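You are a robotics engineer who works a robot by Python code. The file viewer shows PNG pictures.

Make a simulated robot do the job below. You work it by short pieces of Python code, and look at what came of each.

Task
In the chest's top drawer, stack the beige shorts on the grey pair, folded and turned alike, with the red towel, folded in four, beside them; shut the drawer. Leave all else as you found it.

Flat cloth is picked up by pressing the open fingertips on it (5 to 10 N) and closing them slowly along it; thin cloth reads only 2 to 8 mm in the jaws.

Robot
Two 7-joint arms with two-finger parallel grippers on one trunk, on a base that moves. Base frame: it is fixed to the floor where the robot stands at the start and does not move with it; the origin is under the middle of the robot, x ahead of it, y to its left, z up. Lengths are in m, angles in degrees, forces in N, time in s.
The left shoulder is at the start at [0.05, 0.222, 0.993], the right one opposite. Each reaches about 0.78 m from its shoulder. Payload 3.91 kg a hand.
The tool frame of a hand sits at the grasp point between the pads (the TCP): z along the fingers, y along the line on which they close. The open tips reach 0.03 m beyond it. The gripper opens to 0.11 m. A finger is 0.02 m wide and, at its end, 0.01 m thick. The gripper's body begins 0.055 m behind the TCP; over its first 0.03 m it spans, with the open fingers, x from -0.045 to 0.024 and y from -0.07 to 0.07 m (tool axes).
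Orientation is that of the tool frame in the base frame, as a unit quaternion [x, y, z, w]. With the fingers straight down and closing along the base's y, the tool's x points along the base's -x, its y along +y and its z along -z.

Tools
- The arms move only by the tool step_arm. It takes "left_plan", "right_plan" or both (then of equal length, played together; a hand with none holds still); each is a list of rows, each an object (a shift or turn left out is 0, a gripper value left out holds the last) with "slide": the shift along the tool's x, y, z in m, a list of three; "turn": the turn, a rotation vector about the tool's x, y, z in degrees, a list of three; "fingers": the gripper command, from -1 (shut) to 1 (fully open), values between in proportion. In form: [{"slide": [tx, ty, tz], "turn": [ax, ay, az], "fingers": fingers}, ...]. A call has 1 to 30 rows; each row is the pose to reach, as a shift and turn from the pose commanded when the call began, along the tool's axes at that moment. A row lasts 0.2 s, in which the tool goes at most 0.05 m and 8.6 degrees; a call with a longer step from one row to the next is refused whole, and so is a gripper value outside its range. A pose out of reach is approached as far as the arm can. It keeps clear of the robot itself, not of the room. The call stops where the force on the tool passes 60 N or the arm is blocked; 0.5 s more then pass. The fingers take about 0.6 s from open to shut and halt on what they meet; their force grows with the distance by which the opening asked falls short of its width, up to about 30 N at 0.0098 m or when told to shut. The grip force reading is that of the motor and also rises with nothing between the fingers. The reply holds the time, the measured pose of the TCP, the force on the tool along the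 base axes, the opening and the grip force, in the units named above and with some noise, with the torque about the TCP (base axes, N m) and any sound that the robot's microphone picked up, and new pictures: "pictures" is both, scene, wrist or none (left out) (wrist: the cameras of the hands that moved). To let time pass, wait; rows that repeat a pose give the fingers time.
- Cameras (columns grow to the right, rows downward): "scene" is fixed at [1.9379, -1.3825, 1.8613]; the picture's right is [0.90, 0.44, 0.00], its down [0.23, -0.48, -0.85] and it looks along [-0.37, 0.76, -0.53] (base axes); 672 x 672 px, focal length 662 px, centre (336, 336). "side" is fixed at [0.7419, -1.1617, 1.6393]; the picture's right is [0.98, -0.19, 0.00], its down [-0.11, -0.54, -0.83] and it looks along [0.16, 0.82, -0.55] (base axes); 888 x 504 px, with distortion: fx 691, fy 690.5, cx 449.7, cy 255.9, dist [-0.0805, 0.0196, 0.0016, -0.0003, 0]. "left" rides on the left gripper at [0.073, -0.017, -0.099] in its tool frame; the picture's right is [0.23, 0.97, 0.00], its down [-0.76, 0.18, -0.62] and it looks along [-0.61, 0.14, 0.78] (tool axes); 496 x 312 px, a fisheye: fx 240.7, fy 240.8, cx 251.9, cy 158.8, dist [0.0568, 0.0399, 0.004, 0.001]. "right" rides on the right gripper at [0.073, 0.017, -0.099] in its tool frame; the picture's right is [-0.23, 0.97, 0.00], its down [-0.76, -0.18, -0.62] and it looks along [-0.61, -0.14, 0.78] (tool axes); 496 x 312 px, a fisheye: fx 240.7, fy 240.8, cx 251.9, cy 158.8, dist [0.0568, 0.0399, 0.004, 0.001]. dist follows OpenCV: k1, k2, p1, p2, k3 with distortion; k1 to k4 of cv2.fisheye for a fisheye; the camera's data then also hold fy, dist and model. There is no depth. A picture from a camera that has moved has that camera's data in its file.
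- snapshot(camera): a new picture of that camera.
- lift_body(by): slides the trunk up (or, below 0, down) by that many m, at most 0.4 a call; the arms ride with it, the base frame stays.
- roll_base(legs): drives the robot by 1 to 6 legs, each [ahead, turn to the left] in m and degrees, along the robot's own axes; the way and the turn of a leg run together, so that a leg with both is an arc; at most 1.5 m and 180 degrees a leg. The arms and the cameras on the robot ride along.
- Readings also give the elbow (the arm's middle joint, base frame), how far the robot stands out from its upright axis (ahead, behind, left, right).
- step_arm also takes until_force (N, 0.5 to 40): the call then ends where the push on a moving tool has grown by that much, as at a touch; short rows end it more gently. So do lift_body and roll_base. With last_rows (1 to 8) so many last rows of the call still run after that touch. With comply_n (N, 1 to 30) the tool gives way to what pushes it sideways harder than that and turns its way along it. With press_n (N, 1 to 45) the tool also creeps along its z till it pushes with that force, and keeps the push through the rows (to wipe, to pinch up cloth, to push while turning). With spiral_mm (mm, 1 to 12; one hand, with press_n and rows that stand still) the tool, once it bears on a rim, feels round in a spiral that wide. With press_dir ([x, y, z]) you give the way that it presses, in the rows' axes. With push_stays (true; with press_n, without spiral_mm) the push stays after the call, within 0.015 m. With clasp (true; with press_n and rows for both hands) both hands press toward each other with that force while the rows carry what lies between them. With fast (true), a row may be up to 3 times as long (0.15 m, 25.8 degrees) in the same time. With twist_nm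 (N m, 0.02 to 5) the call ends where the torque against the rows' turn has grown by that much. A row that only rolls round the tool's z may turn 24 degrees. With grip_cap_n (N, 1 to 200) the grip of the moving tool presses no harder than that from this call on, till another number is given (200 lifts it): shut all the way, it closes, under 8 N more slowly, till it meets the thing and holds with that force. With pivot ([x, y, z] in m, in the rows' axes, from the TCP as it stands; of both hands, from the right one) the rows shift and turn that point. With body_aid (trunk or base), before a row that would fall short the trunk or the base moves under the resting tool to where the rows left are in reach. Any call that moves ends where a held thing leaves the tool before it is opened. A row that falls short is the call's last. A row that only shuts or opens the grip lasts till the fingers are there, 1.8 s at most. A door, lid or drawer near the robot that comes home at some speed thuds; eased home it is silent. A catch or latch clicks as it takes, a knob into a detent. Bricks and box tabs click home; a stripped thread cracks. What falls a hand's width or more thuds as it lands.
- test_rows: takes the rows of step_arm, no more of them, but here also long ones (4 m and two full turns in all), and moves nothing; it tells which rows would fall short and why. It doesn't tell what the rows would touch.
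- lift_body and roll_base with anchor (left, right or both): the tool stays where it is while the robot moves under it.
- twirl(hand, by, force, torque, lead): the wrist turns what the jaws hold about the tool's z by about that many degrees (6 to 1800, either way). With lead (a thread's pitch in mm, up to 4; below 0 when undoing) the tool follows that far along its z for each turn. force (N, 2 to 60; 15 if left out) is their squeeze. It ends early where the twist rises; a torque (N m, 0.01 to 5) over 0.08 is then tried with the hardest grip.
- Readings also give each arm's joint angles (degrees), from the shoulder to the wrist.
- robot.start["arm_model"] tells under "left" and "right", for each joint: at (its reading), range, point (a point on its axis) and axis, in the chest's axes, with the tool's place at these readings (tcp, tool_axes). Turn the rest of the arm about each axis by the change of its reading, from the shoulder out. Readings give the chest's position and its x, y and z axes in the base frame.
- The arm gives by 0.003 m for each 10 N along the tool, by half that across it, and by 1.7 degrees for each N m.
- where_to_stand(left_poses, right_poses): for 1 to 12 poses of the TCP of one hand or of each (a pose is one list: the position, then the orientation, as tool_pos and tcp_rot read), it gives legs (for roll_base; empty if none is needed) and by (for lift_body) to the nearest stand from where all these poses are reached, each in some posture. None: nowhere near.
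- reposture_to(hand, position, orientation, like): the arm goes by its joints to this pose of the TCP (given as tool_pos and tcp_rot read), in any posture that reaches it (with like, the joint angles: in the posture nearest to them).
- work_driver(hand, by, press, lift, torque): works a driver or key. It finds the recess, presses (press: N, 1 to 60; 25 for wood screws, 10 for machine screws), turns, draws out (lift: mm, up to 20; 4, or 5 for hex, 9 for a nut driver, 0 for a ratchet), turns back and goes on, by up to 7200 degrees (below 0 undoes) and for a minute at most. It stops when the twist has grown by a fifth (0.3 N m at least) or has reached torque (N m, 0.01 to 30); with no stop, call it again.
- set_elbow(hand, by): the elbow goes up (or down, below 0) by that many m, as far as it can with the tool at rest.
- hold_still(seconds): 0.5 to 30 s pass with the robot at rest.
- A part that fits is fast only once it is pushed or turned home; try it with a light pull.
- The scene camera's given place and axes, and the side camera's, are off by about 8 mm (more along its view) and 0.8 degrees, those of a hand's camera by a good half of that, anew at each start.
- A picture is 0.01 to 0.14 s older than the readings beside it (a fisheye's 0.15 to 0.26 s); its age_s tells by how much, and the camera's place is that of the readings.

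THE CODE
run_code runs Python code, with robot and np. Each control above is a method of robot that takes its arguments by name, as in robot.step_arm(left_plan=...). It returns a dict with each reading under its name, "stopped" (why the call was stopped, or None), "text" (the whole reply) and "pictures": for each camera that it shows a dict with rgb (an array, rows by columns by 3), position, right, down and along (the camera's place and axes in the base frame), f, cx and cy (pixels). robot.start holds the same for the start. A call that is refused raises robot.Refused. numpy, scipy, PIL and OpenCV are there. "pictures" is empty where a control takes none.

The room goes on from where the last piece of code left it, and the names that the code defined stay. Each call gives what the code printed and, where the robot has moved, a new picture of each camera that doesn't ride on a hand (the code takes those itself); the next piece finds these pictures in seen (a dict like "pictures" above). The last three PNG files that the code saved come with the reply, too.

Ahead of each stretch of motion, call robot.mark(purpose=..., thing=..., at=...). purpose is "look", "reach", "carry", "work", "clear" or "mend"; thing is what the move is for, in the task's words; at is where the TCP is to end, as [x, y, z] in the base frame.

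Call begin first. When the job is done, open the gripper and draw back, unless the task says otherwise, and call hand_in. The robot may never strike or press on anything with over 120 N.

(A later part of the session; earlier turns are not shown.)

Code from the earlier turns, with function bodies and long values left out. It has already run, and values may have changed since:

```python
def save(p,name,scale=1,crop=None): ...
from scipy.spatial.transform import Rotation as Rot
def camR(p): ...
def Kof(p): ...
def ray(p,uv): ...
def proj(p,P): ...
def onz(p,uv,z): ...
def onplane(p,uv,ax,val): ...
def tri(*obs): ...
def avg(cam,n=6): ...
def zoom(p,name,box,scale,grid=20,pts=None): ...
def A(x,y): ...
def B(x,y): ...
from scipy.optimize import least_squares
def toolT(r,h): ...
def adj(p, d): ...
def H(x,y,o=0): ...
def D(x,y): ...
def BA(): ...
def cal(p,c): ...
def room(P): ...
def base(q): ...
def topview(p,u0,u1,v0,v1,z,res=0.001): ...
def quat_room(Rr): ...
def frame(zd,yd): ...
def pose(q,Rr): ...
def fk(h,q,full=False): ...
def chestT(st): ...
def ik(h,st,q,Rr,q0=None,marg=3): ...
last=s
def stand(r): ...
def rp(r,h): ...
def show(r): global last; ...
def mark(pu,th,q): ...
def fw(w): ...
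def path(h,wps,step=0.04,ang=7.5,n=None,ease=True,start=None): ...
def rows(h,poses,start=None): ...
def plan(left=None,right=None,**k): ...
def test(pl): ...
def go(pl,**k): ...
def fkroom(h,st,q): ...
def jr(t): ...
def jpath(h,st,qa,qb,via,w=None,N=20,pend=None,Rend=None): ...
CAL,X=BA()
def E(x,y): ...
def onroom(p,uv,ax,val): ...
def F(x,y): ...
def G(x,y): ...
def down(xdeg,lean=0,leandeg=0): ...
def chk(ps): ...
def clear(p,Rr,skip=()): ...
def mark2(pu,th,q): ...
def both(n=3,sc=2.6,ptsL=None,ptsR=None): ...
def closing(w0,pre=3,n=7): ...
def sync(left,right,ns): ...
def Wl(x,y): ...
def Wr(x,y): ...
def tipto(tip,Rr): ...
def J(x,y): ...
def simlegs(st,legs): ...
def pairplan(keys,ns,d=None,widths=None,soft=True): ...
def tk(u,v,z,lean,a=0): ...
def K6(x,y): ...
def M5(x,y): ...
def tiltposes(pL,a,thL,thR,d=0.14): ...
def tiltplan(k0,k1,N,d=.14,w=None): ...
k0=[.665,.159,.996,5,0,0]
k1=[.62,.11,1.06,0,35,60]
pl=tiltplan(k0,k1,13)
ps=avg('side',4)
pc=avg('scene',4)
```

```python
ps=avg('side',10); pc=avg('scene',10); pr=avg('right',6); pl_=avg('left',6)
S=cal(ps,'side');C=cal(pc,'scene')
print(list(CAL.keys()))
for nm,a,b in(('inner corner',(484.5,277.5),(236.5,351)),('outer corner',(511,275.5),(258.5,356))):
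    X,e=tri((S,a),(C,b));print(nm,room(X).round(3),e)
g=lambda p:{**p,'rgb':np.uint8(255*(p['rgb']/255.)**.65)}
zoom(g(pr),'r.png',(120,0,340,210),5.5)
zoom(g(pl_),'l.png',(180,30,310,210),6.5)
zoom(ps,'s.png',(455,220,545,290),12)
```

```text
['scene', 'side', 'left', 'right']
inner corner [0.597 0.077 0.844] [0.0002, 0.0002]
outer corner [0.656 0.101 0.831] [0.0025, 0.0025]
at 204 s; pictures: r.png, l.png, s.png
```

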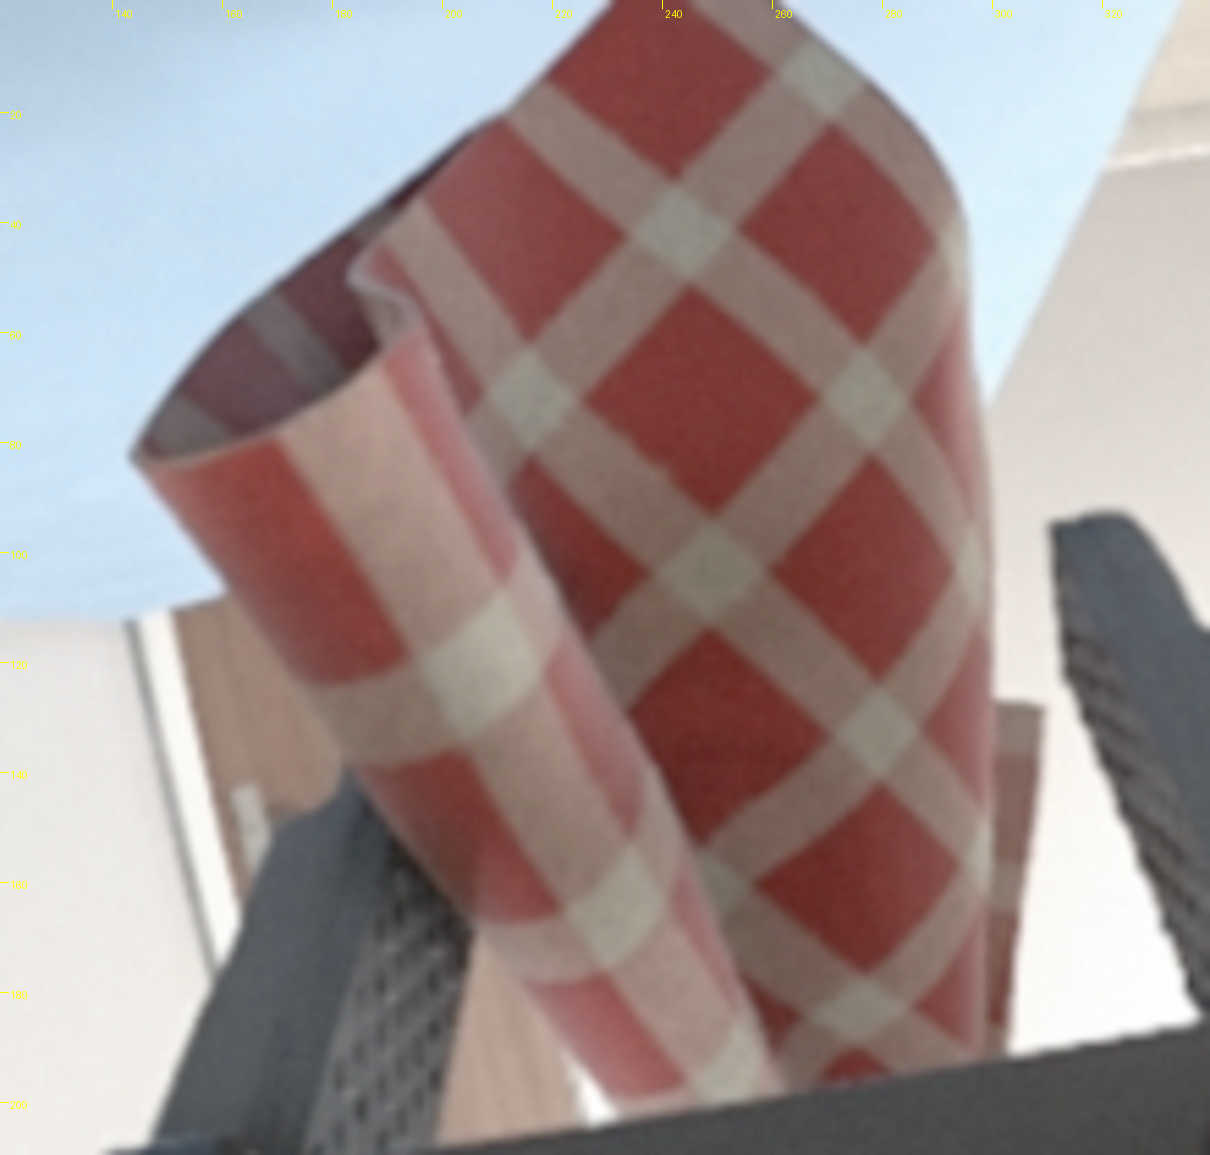

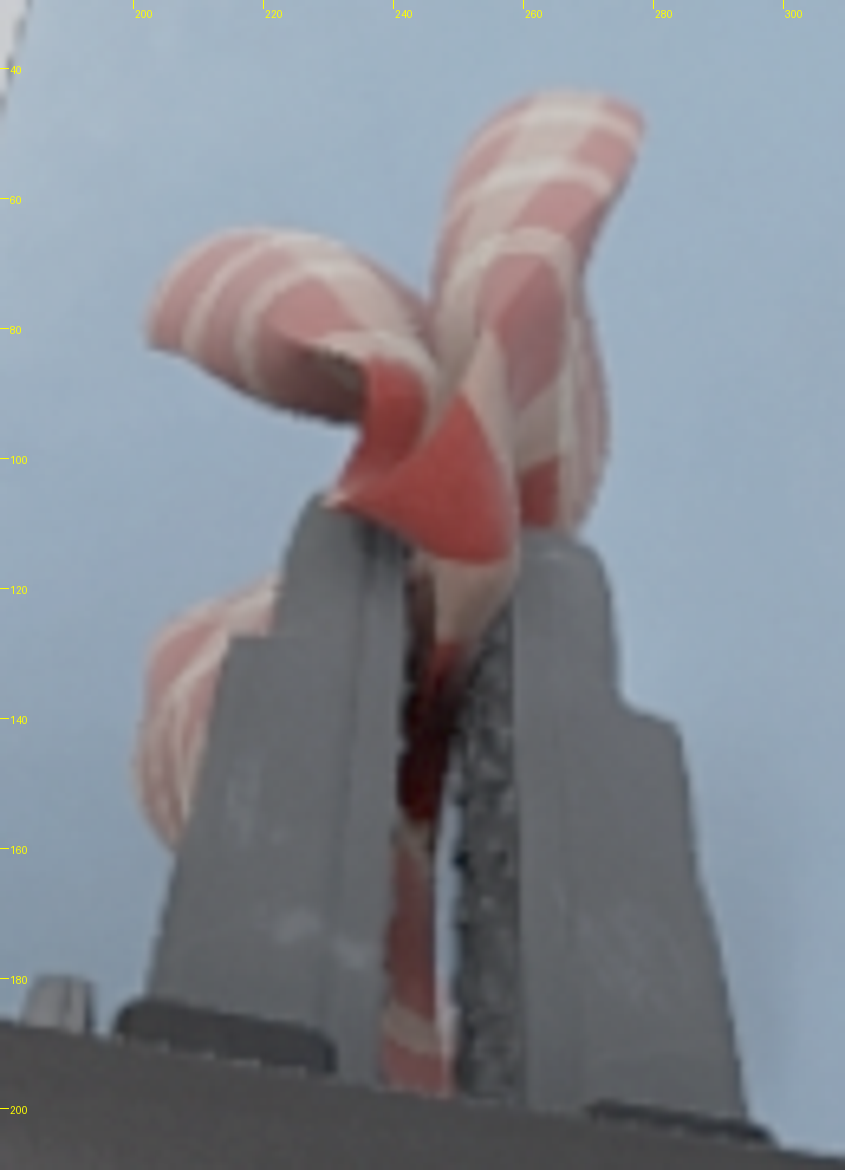

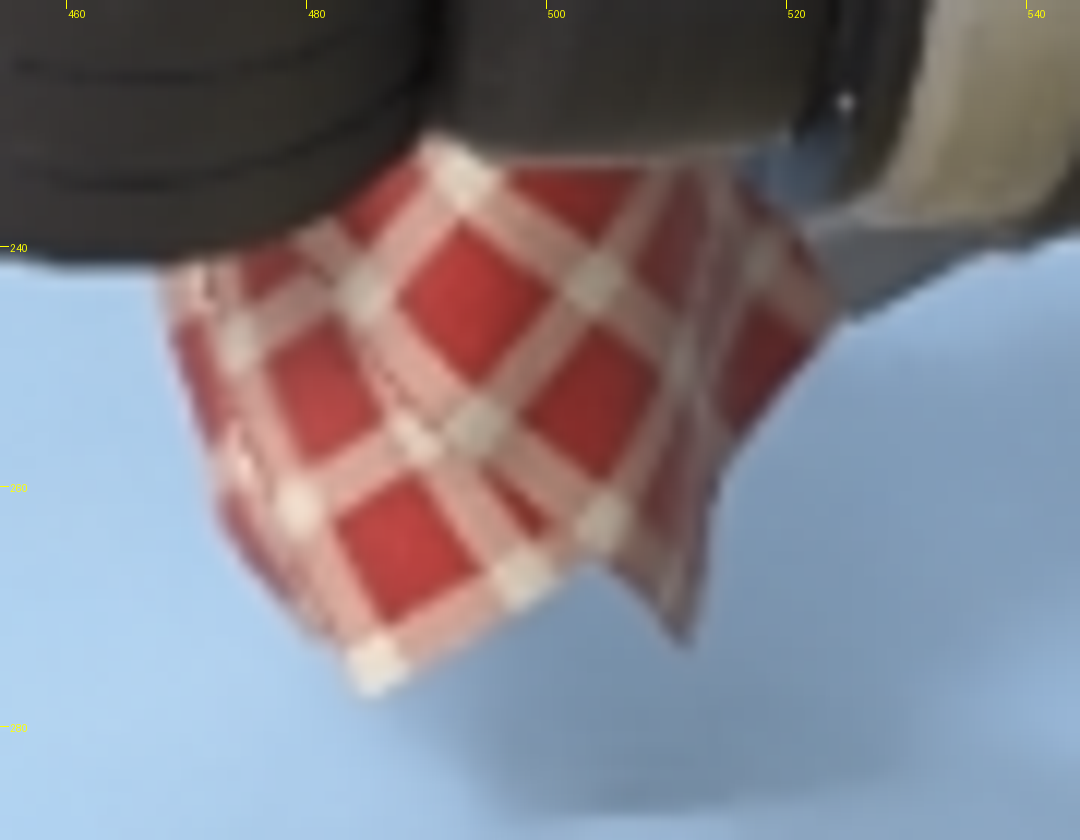

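```python
Rc=cal(pr,'right');Lc=cal(pl_,'left');pR,RR=rp(last,'right');pL,RL=rp(last,'left')
def toolray(p,uv,p0,R0):
    d=ray(p,uv)[0];o=room(np.array(p['position']));d=room(np.array(p['position'])+d)-o
    return R0.T@(o-p0),R0.T@d
for uv in[(178,80),(208,122),(232,165),(252,195)]:
    o,d=toolray(Rc,uv,pR,RR);print(uv,[(o+d*s).round(3).tolist() for s in(.11,.125,.14,.155)])
# chain with known stripe period
for per in(.030,.0325,.035):
  for s0 in(.11,.12,.13,.14):
    o,d=toolray(Rc,(208,122),pR,RR);P=o+d*s0;out=[P]
    for uv in[(232,165),(252,195)]:
        o,d=toolray(Rc,uv,pR,RR);b=d@(o-out[-1]);c=(o-out[-1])@(o-out[-1])-per**2;D=b*b-c
        if D<0:break
        out.append(o+d*(-b+np.sqrt(D)))
    print(per,s0,np.round(out,3).tolist())
print('left tcp in right tool',(RR.T@(pL-pR)).round(3),'left tips',(RR.T@(pL+RL[:,2]*.03-pR)).round(3))
for nm,P in(('inner corner',[0.597,0.077,0.844]),('outer corner',[0.656,0.101,0.831])):print(nm,(RR.T@(P-pR)).round(3))
X,e=tri((S,(524,245)),(Rc,(208,122)));print(room(X),e,(RR.T@(room(X)-pR)).round(3))
for a,b in(((504,242.5),(278,71)),((511,250),(243,41)),((492.5,234),(296,104)),((505,263),(268,12)),((518,241),(217,71))):
    X,e=tri((S,a),(Rc,b));print(a,b,room(X).round(3),e,(RR.T@(room(X)-pR)).round(3))
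```

```text
(178, 80) [[0.045, -0.025, -0.002], [0.041, -0.031, 0.011], [0.038, -0.036, 0.025], [0.034, -0.042, 0.038]]
(208, 122) [[0.024, -0.017, -0.007], [0.018, -0.022, 0.005], [0.011, -0.026, 0.018], [0.005, -0.031, 0.031]]
(232, 165) [[0.005, -0.011, -0.017], [-0.004, -0.015, -0.006], [-0.013, -0.018, 0.005], [-0.022, -0.022, 0.017]]
(252, 195) [[-0.007, -0.005, -0.026], [-0.018, -0.007, -0.016], [-0.028, -0.01, -0.006], [-0.039, -0.013, 0.004]]
0.03 0.11 [[0.024, -0.017, -0.007], [-0.006, -0.015, -0.004], [-0.035, -0.012, 0.0]]
0.03 0.12 [[0.02, -0.02, 0.001], [-0.01, -0.017, 0.002], [-0.04, -0.013, 0.005]]
0.03 0.13 [[0.015, -0.023, 0.01], [-0.014, -0.019, 0.007], [-0.044, -0.014, 0.008]]
0.03 0.14 [[0.011, -0.026, 0.018], [-0.017, -0.02, 0.011], [-0.047, -0.015, 0.011]]
0.0325 0.11 [[0.024, -0.017, -0.007], [-0.008, -0.016, -0.001], [-0.04, -0.013, 0.005]]
0.0325 0.12 [[0.02, -0.02, 0.001], [-0.013, -0.018, 0.005], [-0.045, -0.014, 0.009]]
0.0325 0.13 [[0.015, -0.023, 0.01], [-0.017, -0.02, 0.01], [-0.049, -0.015, 0.013]]
0.0325 0.14 [[0.011, -0.026, 0.018], [-0.021, -0.021, 0.015], [-0.053, -0.016, 0.017]]
0.035 0.11 [[0.024, -0.017, -0.007], [-0.01, -0.017, 0.001], [-0.044, -0.014, 0.009]]
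0.035 0.12 [[0.02, -0.02, 0.001], [-0.015, -0.019, 0.008], [-0.049, -0.015, 0.013]]
0.035 0.13 [[0.015, -0.023, 0.01], [-0.019, -0.021, 0.013], [-0.054, -0.017, 0.018]]
0.035 0.14 [[0.011, -0.026, 0.018], [-0.024, -0.023, 0.019], [-0.058, -0.018, 0.022]]
left tcp in right tool [-0.139 -0.001  0.006] left tips [-0.126 -0.001  0.033]
inner corner [0.037 0.033 0.133]
outer corner [0.078 0.009 0.088]
[0.68478326 0.12544889 0.9081    ] [0.019, 0.019] [ 0.026 -0.015  0.025]
(504, 242.5) (278, 71) [0.639 0.095 0.904] [0.0085, 0.0085] [0.007 0.015 0.067]
(511, 250) (243, 41) [0.657 0.112 0.878] [0.0048, 0.0048] [ 0.038 -0.002  0.064]
(492.5, 234) (296, 104) [0.613 0.086 0.929] [0.0093, 0.0093] [-0.029  0.024  0.077]
(505, 263) (268, 12) [0.644 0.092 0.858] [0.007, 0.007] [0.048 0.018 0.085]
(518, 241) (217, 71) [0.672 0.128 0.894] [0.0004, 0.0004] [ 0.031 -0.018  0.043]
at 204 s; pictures: none, as the robot has not moved
```

```python
mark('mend','red towel',pR+RR@[-.012,-.010,.029])
pl={'right_plan':[{'slide':[-.003,-.006,.003],'fingers':fw(.085)},{'slide':[-.009,-.010,.016]},{'slide':[-.012,-.010,.029]}]}
r=go(pl)
ps=avg('side',6);pr=avg('right',4)
zoom(ps,'s.png',(455,220,555,290),11)
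zoom(g(pr),'r.png',(100,0,400,230),4)
```

```text
t 205.1 stopped None stand (np.float64(0.7415), np.float64(-0.2738), np.float64(94.97), 1.2026)
left [0.6195 0.1103 1.0604] z [-0.57  0.   -0.82] y [ 0.01  1.   -0.  ] F [-0.8  1.2 -1.3] w 0.0073 g 27.8 q [ 112.    8. -112.   98.  103. -104.  -13.]
right [0.6625 0.1197 0.9382] z [-0.87 -0.   -0.5 ] y [ 0. -1. -0.] F [0.8 0.3 4.1] w 0.0849 g 0.1 q [ 51.  34. -74. 104.  89. -35. -37.]
["right joints allow a turn about the tool's z of: [210.0, -130.0]", 'stops so far: 1']
at 206 s; pictures: scene, side, s.png, r.png
```

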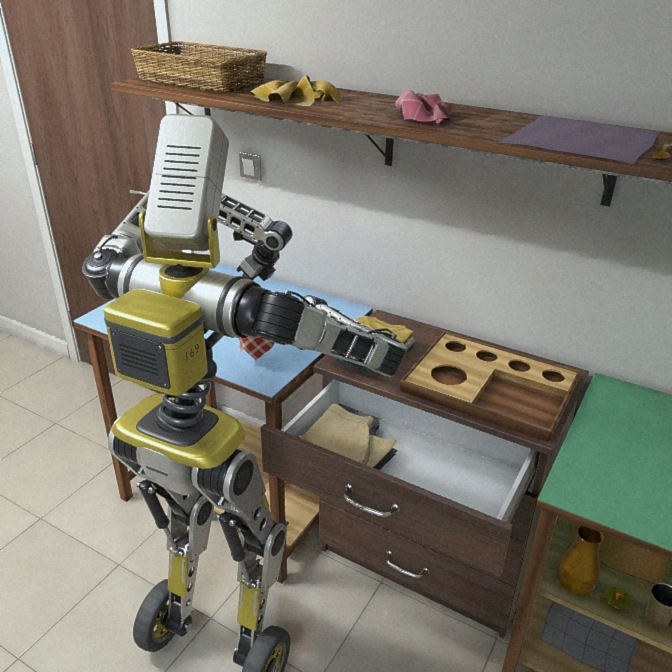

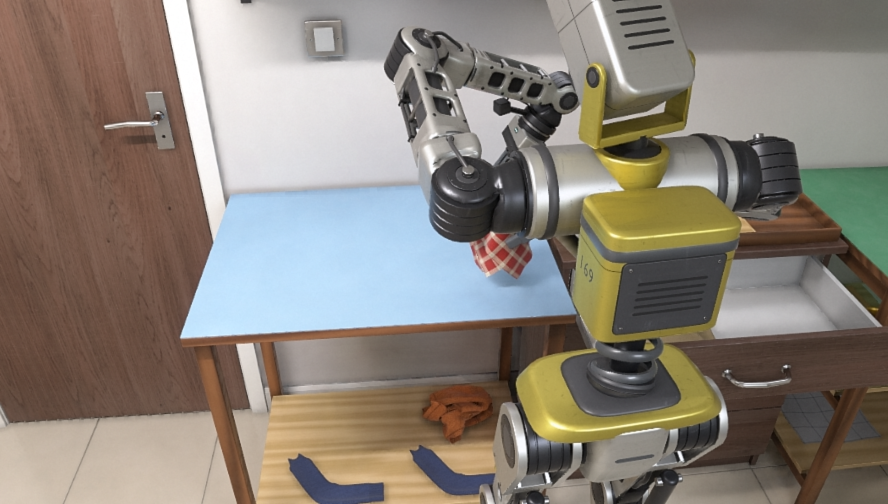

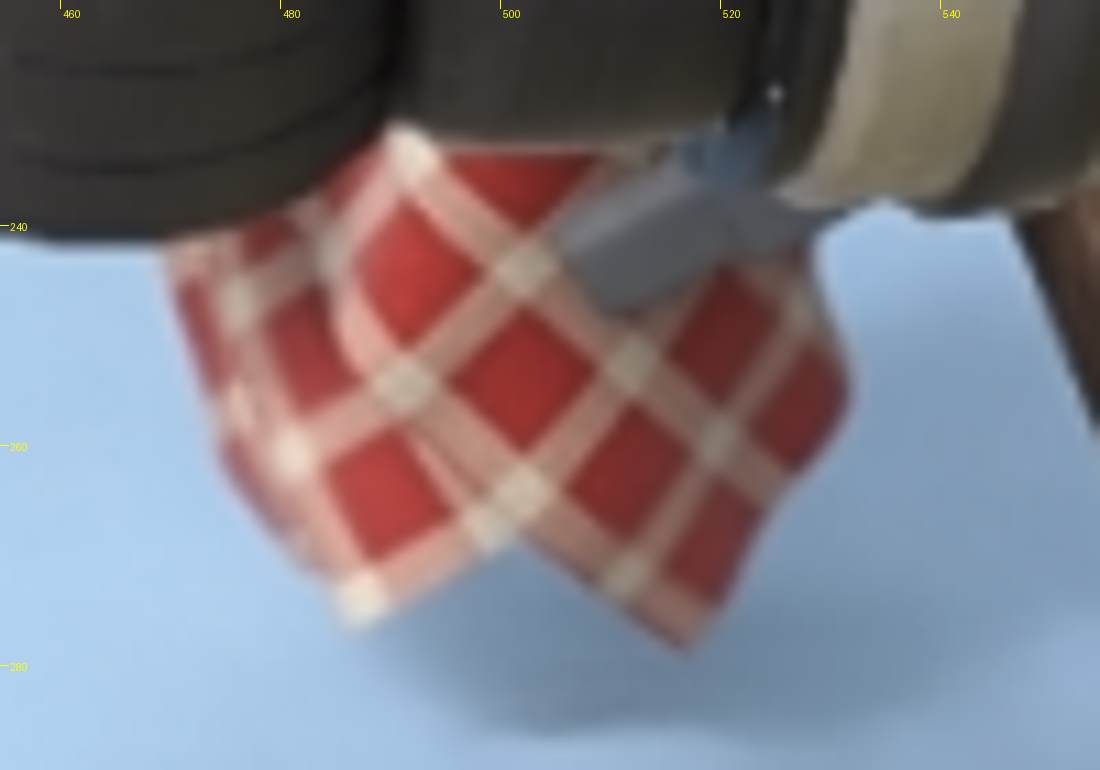

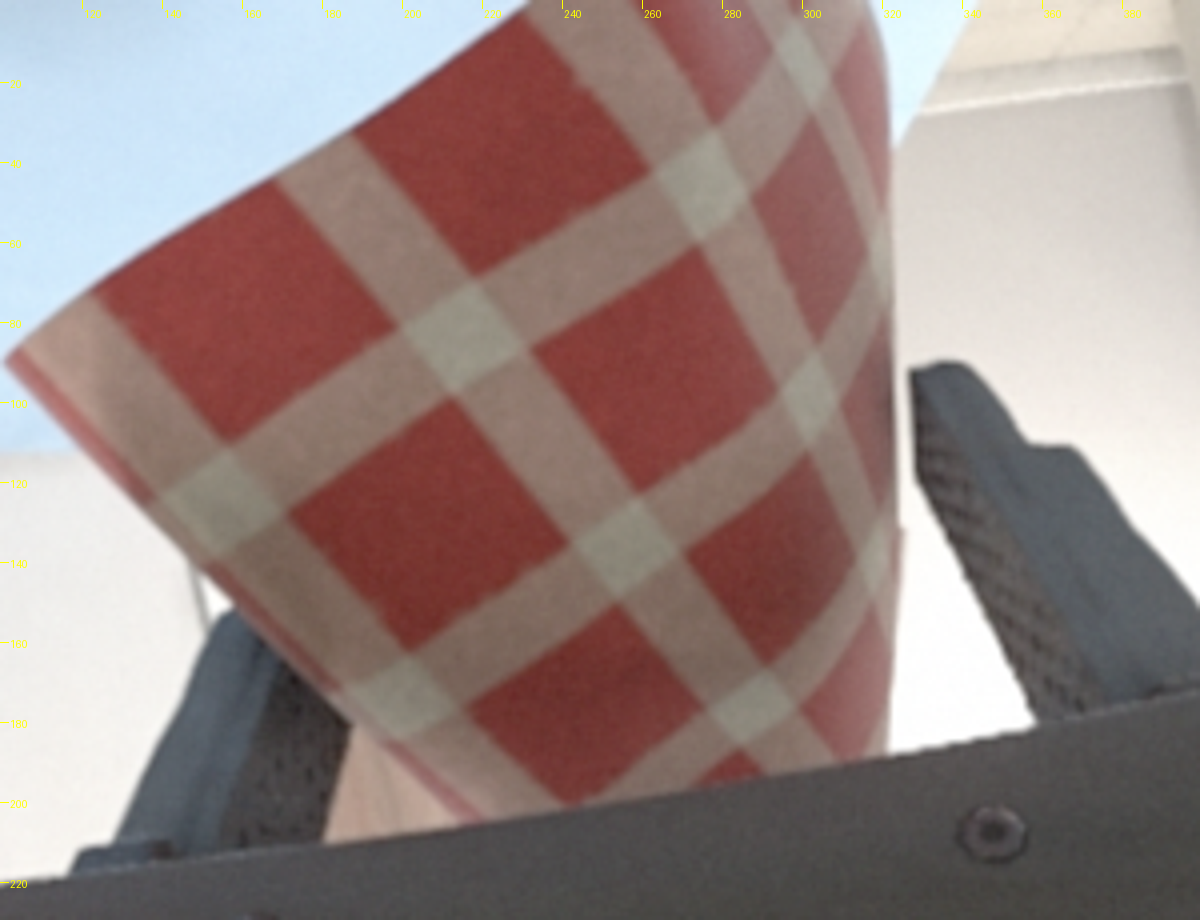

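```python
def tilt(h,th,a=0):
    n=np.array([-np.sin(np.radians(a)),np.cos(np.radians(a)),0])
    return Rot.from_rotvec(n*np.radians(th)).as_matrix()@down(a+(180 if h=='left' else 0))
Lw=[([.60,.11,1.068],tilt('left',32)),([.56,.10,1.17],tilt('left',18))]
Rw=[([.715,.117,.965],tilt('right',68)),([.765,.10,.98],tilt('right',95),.05)]
pl=sync(Lw,Rw,[3,6])
q,e1,e2=ik('right',stand(last),*Rw[-1][:2],q0=last['right_joint angles']);print(q.round(),e1,e2,clear(np.array(Rw[-1][0]),Rw[-1][1]))
test(pl)
print(room(np.array(last['right_elbow'])))
```

```text
[  8.  35. -28. 105. 128. -53. -89.] 0.002386925178146555 0.0014911962078603344 (0.083, 'chest')
9 rows: every row is in reach
[1.09192204 0.00459979 1.045     ]
at 206 s; pictures: scene, side
```

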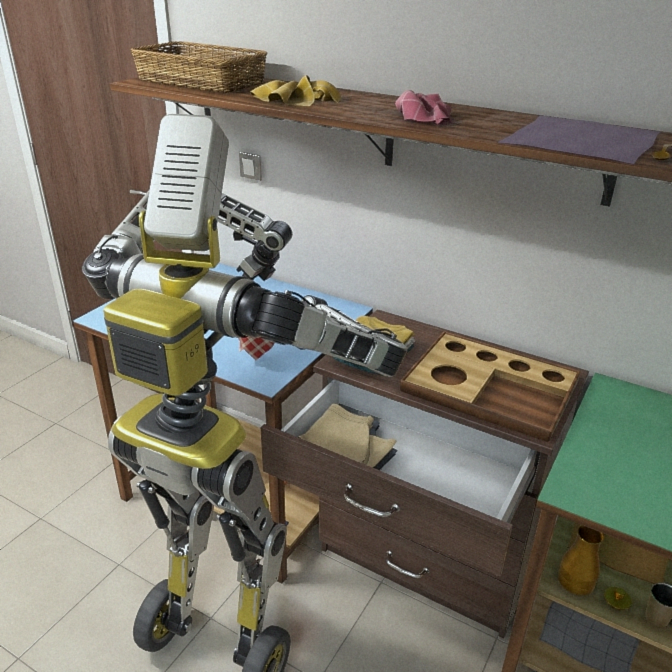

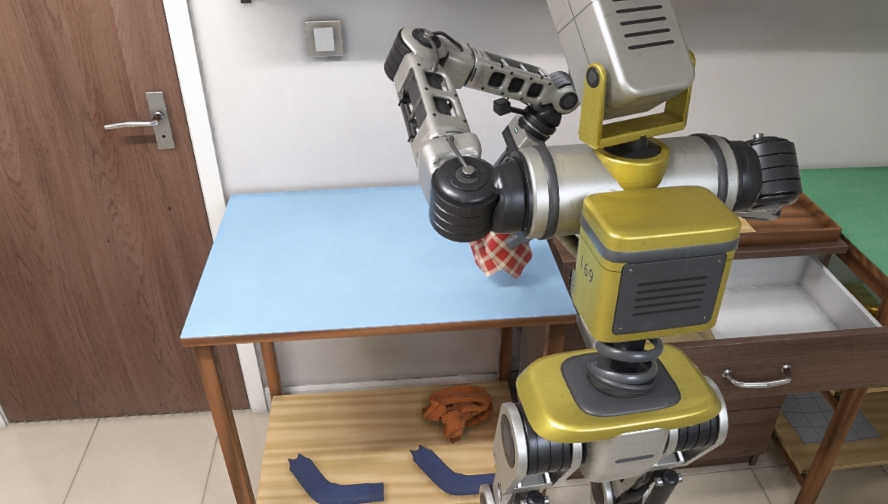

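```python
mark('mend','red towel',Rw[-1][0])
r=go(pl);print(room(np.array(last['right_elbow'])).round(3))
ps=avg('side',6);pc=avg('scene',6)
zoom(ps,'s.png',(430,160,570,280),7)
L,R=both()
```

```text
t 208.4 stopped None stand (np.float64(0.7415), np.float64(-0.2738), np.float64(94.97), 1.203)
left [0.5598 0.1004 1.1705] z [-0.31 -0.01 -0.95] y [-0.  1. -0.] F [ 1.2  0.  -1.7] w 0.0073 g 28.1 q [ 127.   29. -106.  104.  114. -103.  -26.]
right [0.7654 0.1004 0.9802] z [-1.   -0.    0.09] y [ 0. -1.  0.] F [0.5 2.4 4.8] w 0.0499 g 0.1 q [ 15.  42. -39. 104. 140. -48. -96.]
["left joints allow a turn about the tool's z of: [150.0, -220.0]", "right joints allow a turn about the tool's z of: [280.0, -90.0]", 'stops so far: 1']
[ 1.14  -0.119  0.986]
at 211 s; pictures: scene, side, s.png, a.png
```

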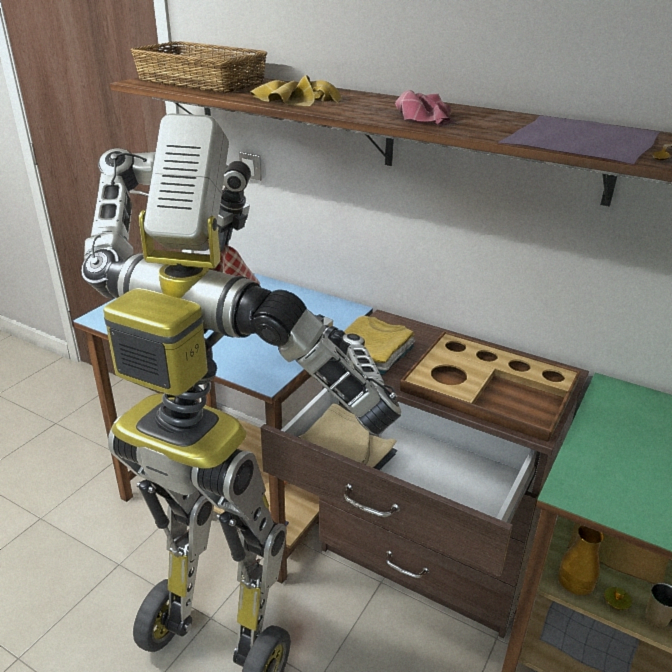

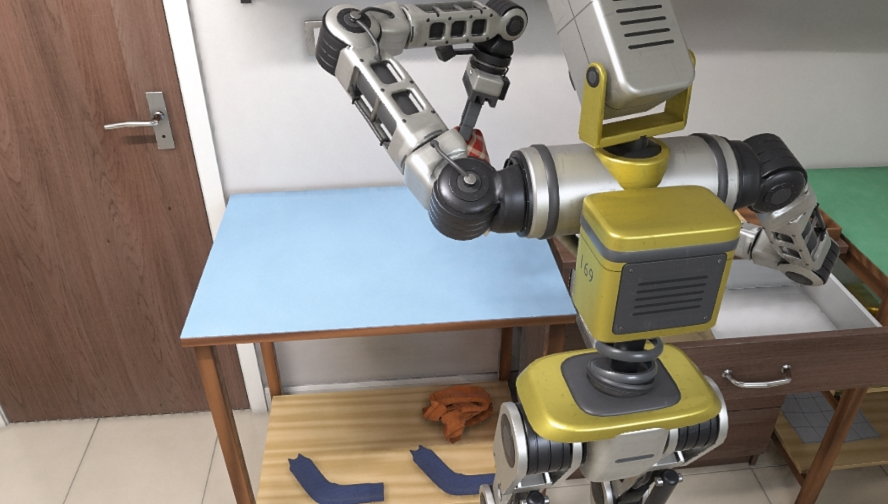

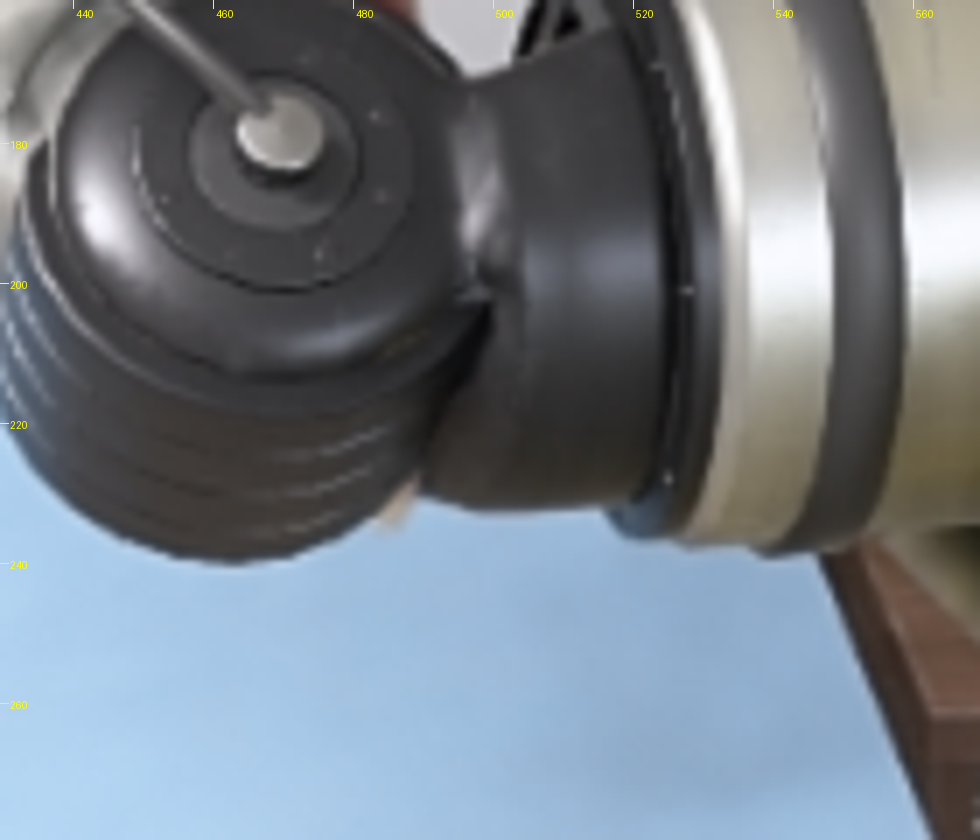

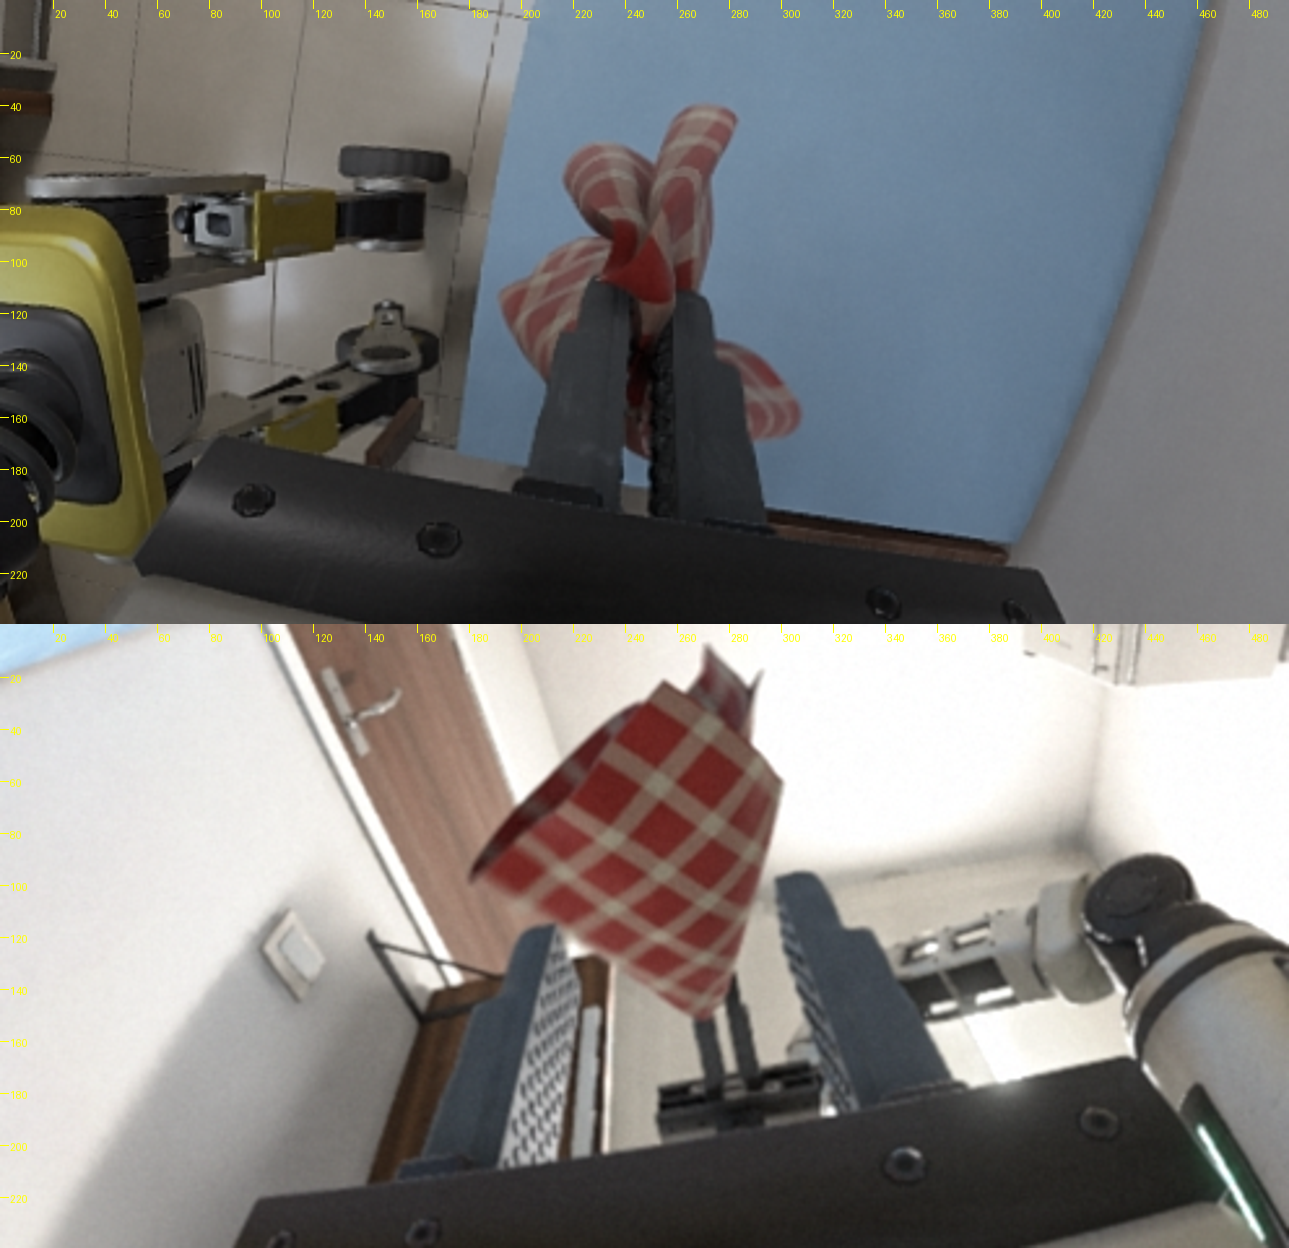

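```python
pr=avg('right',8);pl_=avg('left',8);Rc=cal(pr,'right');Lc=cal(pl_,'left');S=cal(ps,'side');C=cal(pc,'scene')
zoom(g(pr),'r.png',(170,0,320,160),7,grid=10)
zoom(g(pl_),'l.png',(180,30,320,190),6,grid=10)
zoom(pc,'c.png',(205,230,285,310),10,grid=10)
```

```text
at 212 s; pictures: r.png, l.png, c.png
```

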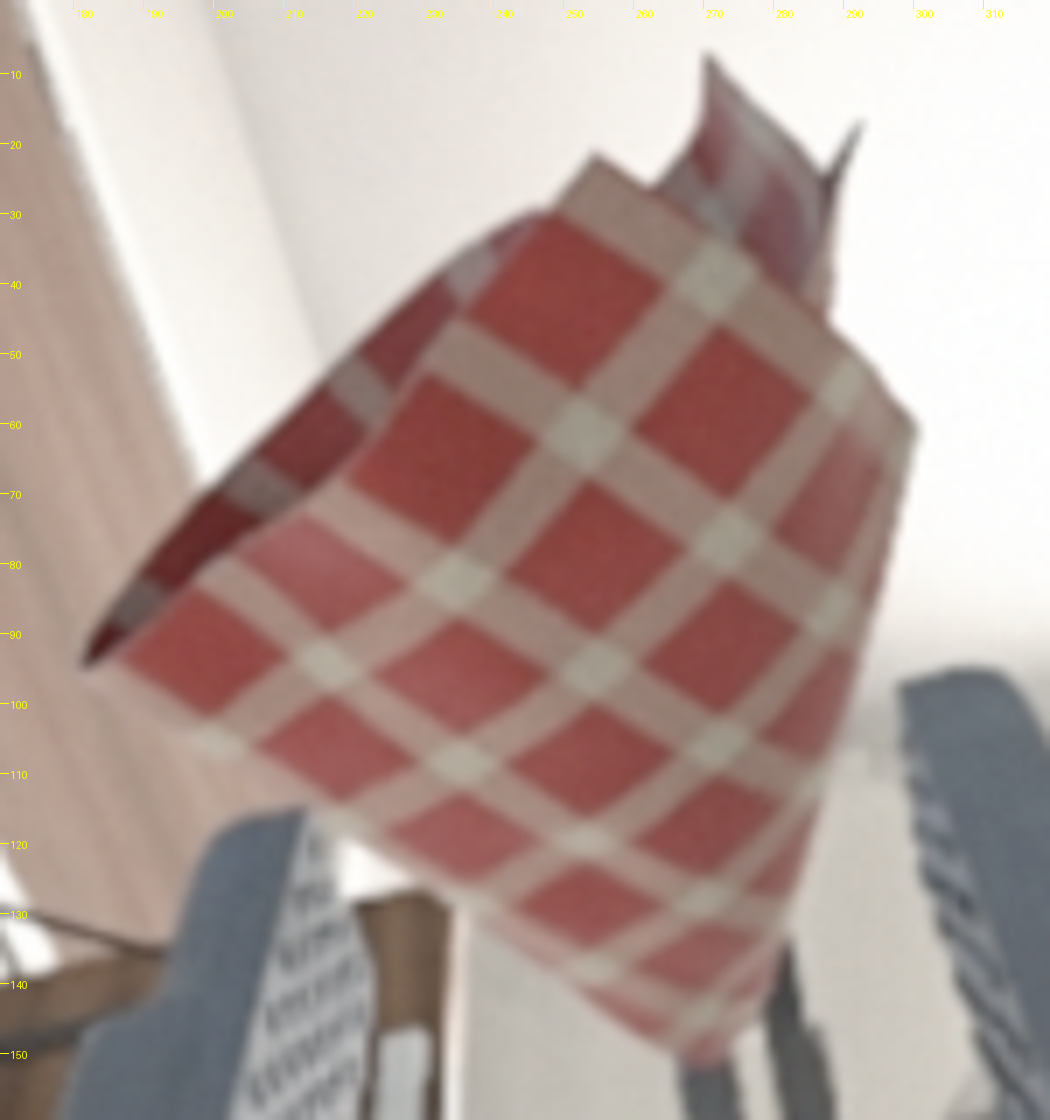

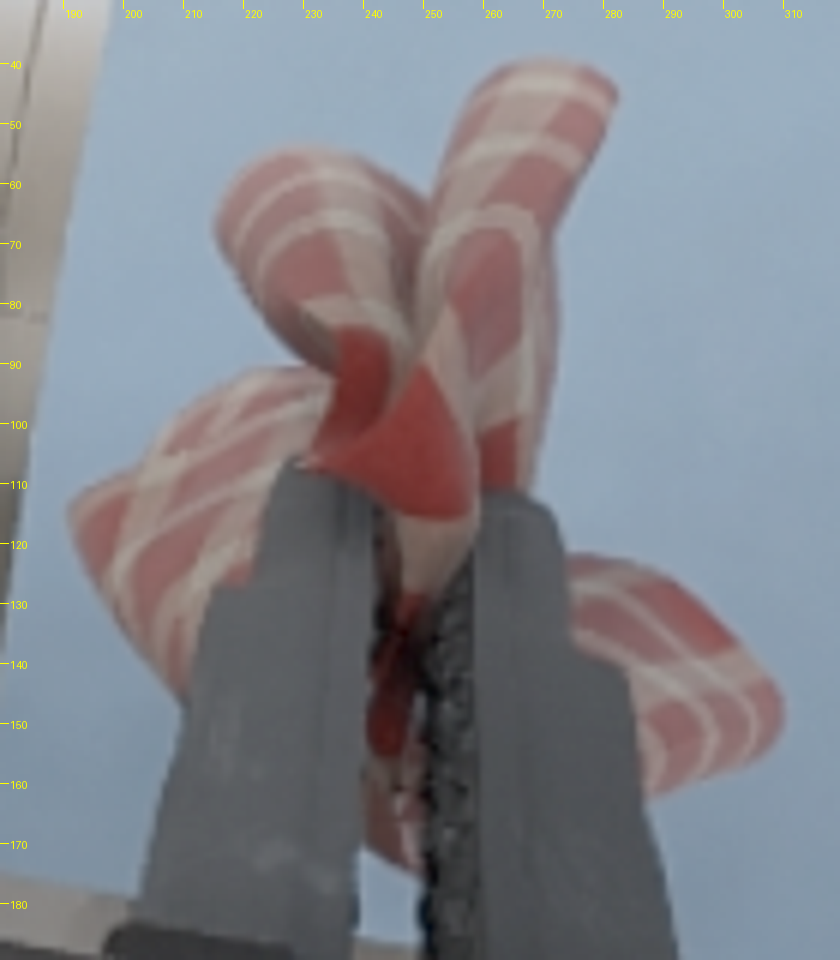

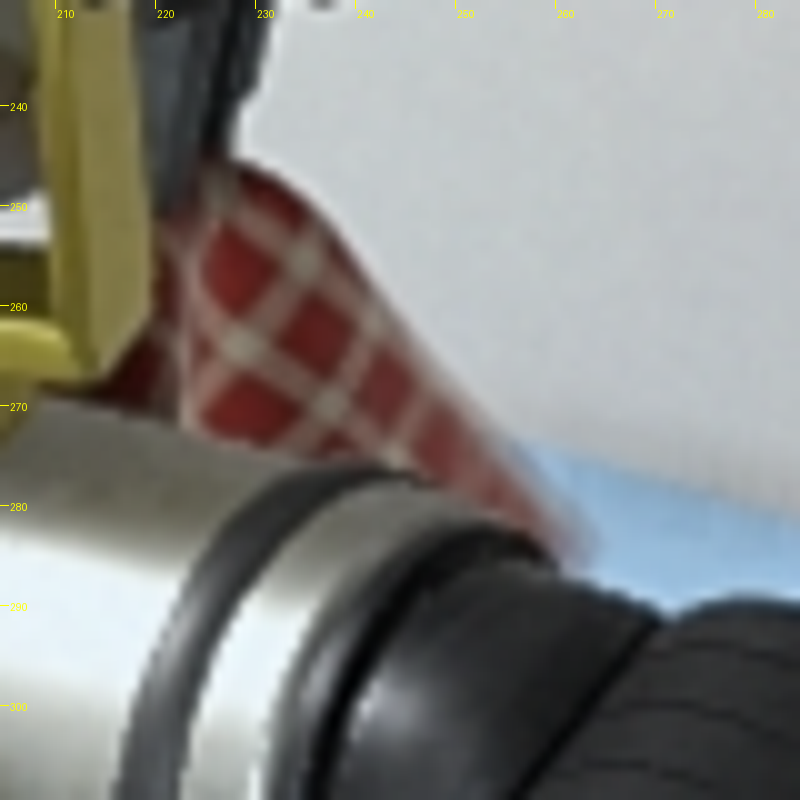

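```python
def rray(p,uv):
    o=room(np.array(p['position']));return o,room(np.array(p['position'])+ray(p,uv)[0])-o
def gridfit(p,G,per,s0=.25):
    ks=list(G);o=rray(p,G[ks[0]])[0];D=np.array([rray(p,G[k])[1] for k in ks]);best=None
    pairs=[(a,b,np.hypot(ks[a][0]-ks[b][0],ks[a][1]-ks[b][1])) for a in range(len(ks)) for b in range(a)];pairs=[x for x in pairs if x[2]<1.5]
    rng=np.random.default_rng(0)
    for t in range(30):
        gdir=rng.normal(size=2)*.015
        x0=s0+np.array(ks,float)@gdir-np.mean(np.array(ks,float)@gdir)
        f=lambda s:np.array([np.linalg.norm(D[a]*s[a]-D[b]*s[b])-d*per for a,b,d in pairs])
        r=least_squares(f,x0)
        if best is None or r.cost<best.cost:best=r
    return {k:o+D[i]*best.x[i] for i,k in enumerate(ks)},np.sqrt(2*best.cost/len(pairs))
G={(0,1):(271.5,39),(0,2):(289.5,54.5),(1,1):(253,61),(1,2):(273.5,76),(1,3):(288,87),(2,1):(235,82.5),(2,2):(254.5,95),(2,3):(271.5,106),(2,4):(284,114),(3,1):(216,94),(3,2):(235,108.5),(3,3):(254.5,120),(3,4):(270.5,128),(4,1):(201,105),(4,4):(255,138),(4,5):(269,143),(0,.15):(252,25),(1,.15):(233,49)}
for per in(.0325,.035,.0375):
    X,e=gridfit(Rc,G,per);print(per,round(e,4))
    for k in X: 
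        if per==.035 or k in[(0,.15),(4,5),(3,4)]:print('  ',k,X[k].round(3),proj(C,base(X[k][None]))[0].round(),proj(Lc,base(X[k][None]))[0].round())
for a,b in(((229,264),(270.5,128)),((237.5,270),(254.5,120)),((235,255.5),(255,138))):
    Y,e=tri((C,a),(Rc,b));print(room(Y).round(3),e)
Y,e=tri((S,(485,235)),(Rc,(293,16)));print('inner near',room(Y).round(3),e)
```

```text
0.0325 0.0009
   (3, 4) [0.575 0.104 1.109] [230. 261.] [243. 144.]
   (4, 5) [0.558 0.114 1.151] [227. 245.] [267. 142.]
   (0, 0.15) [0.606 0.094 0.955] [240. 316.] [227. 130.]
0.035 0.0009
   (0, 1) [0.578 0.077 0.982] [228. 307.] [218. 112.]
   (0, 2) [0.565 0.059 1.01 ] [219. 300.] [204. 102.]
   (1, 1) [0.58  0.104 1.003] [234. 297.] [239. 121.]
   (1, 2) [0.573 0.084 1.031] [227. 290.] [223. 117.]
   (1, 3) [0.559 0.068 1.059] [218. 282.] [208. 105.]
   (2, 1) [0.584 0.132 1.023] [241. 287.] [263. 133.]
   (2, 2) [0.575 0.114 1.051] [234. 279.] [250. 128.]
   (2, 3) [0.566 0.096 1.079] [227. 272.] [235. 122.]
   (2, 4) [0.552 0.081 1.106] [218. 264.] [220. 108.]
   (3, 1) [0.574 0.163 1.037] [245. 277.] [293. 133.]
   (3, 2) [0.57  0.146 1.068] [239. 269.] [285. 134.]
   (3, 3) [0.564 0.125 1.097] [232. 262.] [270. 132.]
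   (3, 4) [0.553 0.106 1.126] [224. 254.] [253. 122.]
   (4, 1) [0.563 0.193 1.052] [248. 267.] [324. 133.]
   (4, 4) [0.548 0.135 1.143] [229. 244.] [301. 129.]
   (4, 5) [0.535 0.116 1.17 ] [220. 236.] [287. 111.]
   (0, 0.15) [0.587 0.095 0.959] [235. 313.] [231. 117.]
   (1, 0.15) [0.589 0.122 0.98 ] [241. 302.] [250. 126.]
0.0375 0.001
   (3, 4) [0.532 0.107 1.142] [217. 246.] [265.  95.]
   (4, 5) [0.512 0.118 1.19 ] [213. 227.] [315.  69.]
   (0, 0.15) [0.567 0.095 0.963] [229. 309.] [234. 104.]
[0.576 0.102 1.106] [0.0037, 0.0037]
[0.586 0.121 1.081] [0.0017, 0.0017]
[0.576 0.129 1.119] [0.0026, 0.0026]
inner near [0.591 0.051 0.959] [0.0013, 0.0013]
at 212 s; pictures: none, as the robot has not moved
```

```python
Lw=[([.60,.14,1.215],tilt('left',18,-70))]
Rw=[([.715,.097,.985],tilt('right',112,4),.04)]
pl=plan(left=Lw,right=Rw)
q,e1,e2=ik('right',stand(last),*Rw[-1][:2],q0=last['right_joint angles']);print(q.round(),e1,e2,clear(np.array(Rw[-1][0]),Rw[-1][1]));print(fkroom('right',stand(last),q)[2].round(2))
q,e1,e2=ik('left',stand(last),*Lw[-1][:2],q0=last['left_joint angles']);print(q.round(),e1,e2);print(fkroom('left',stand(last),q)[2].round(2))
t=test(pl)
```

```text
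[  14.   26.  -38.   93.  146.  -57. -107.] 0.000730366005025563 0.0004704836641551639 (0.051, 'table')
[[ 0.89 -0.21  1.2 ]
 [ 0.96 -0.2   1.2 ]
 [ 1.   -0.18  1.12]
 [ 1.07 -0.12  0.94]
 [ 1.02 -0.04  0.92]
 [ 0.89  0.11  0.91]
 [ 0.84  0.11  0.93]]
[125.  31. -95. 103. 104. -95. -94.] 0.0013330063902506342 0.0008294747601262385
[[ 0.58 -0.24  1.2 ]
 [ 0.52 -0.24  1.2 ]
 [ 0.46 -0.18  1.25]
 [ 0.36 -0.04  1.35]
 [ 0.44  0.01  1.37]
 [ 0.62  0.08  1.4 ]
 [ 0.61  0.1   1.34]]
11 rows: every row is in reach
at 212 s; pictures: scene, side
```

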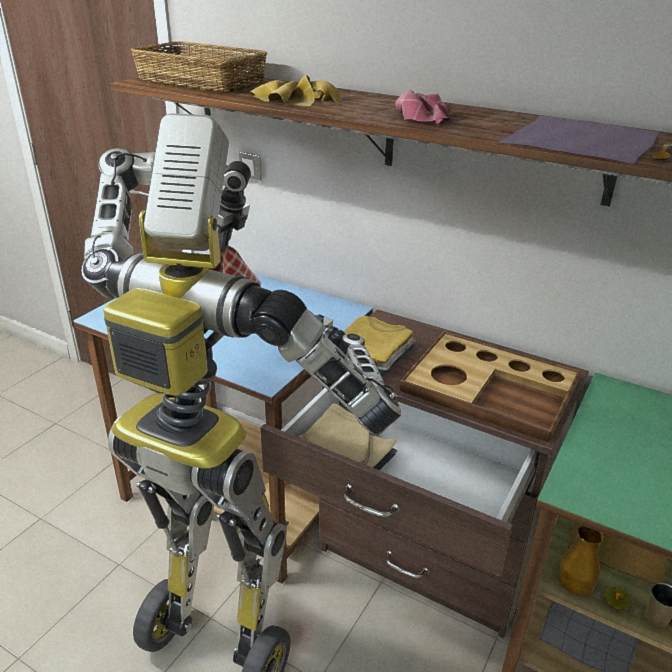

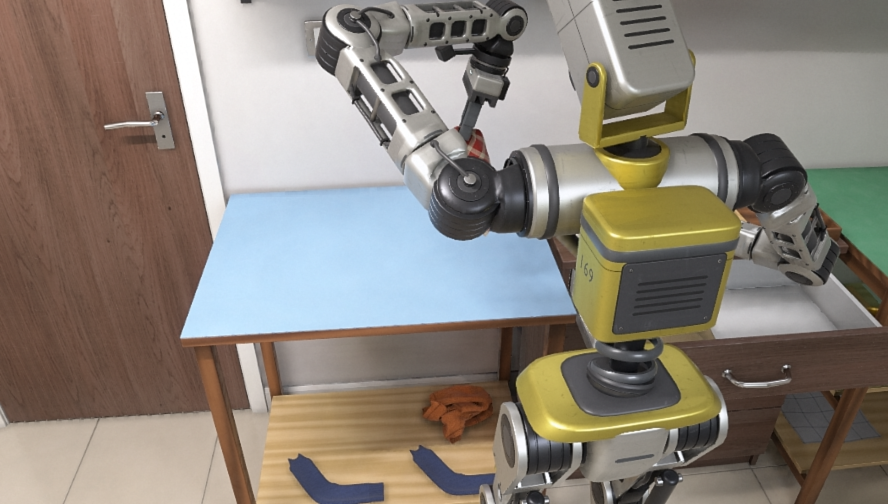

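```python
mark('mend','red towel',Rw[-1][0])
r=go(pl);print(room(np.array(last['right_elbow'])).round(3))
ps=avg('side',4);pc=avg('scene',4)
pr=avg('right',6);pl_=avg('left',6);Rc=cal(pr,'right');Lc=cal(pl_,'left');S=cal(ps,'side');C=cal(pc,'scene')
zoom(g(pr),'r.png',(150,0,370,220),5,grid=10,pts=proj(Rc,base(np.array([[.613,.093,.997]]))))
zoom(g(pl_),'l.png',(170,30,330,210),5,grid=10)
zoom(pc,'c.png',(205,215,295,305),9,grid=10)
```

```text
t 214.3 stopped None stand (np.float64(0.7415), np.float64(-0.2738), np.float64(94.97), 1.2031)
left [0.5993 0.1392 1.2147] z [-0.1   0.3  -0.95] y [0.94 0.34 0.01] F [0.1 0.3 0.4] w 0.007 g 26.3 q [123.  31. -93. 103. 103. -96. -94.]
right [0.714  0.0966 0.9851] z [-0.93 -0.06  0.37] y [ 0.07 -1.    0.  ] F [1.3 3.2 5.7] w 0.0399 g 0.1 q [  12.   24.  -35.   92.  143.  -59. -105.]
["left joints allow a turn about the tool's z of: [80.0, -290.0]", "right joints allow a turn about the tool's z of: [290.0, -80.0]", 'stops so far: 1']
[ 1.059 -0.124  0.936]
at 216 s; pictures: scene, side, r.png, l.png, c.png
```

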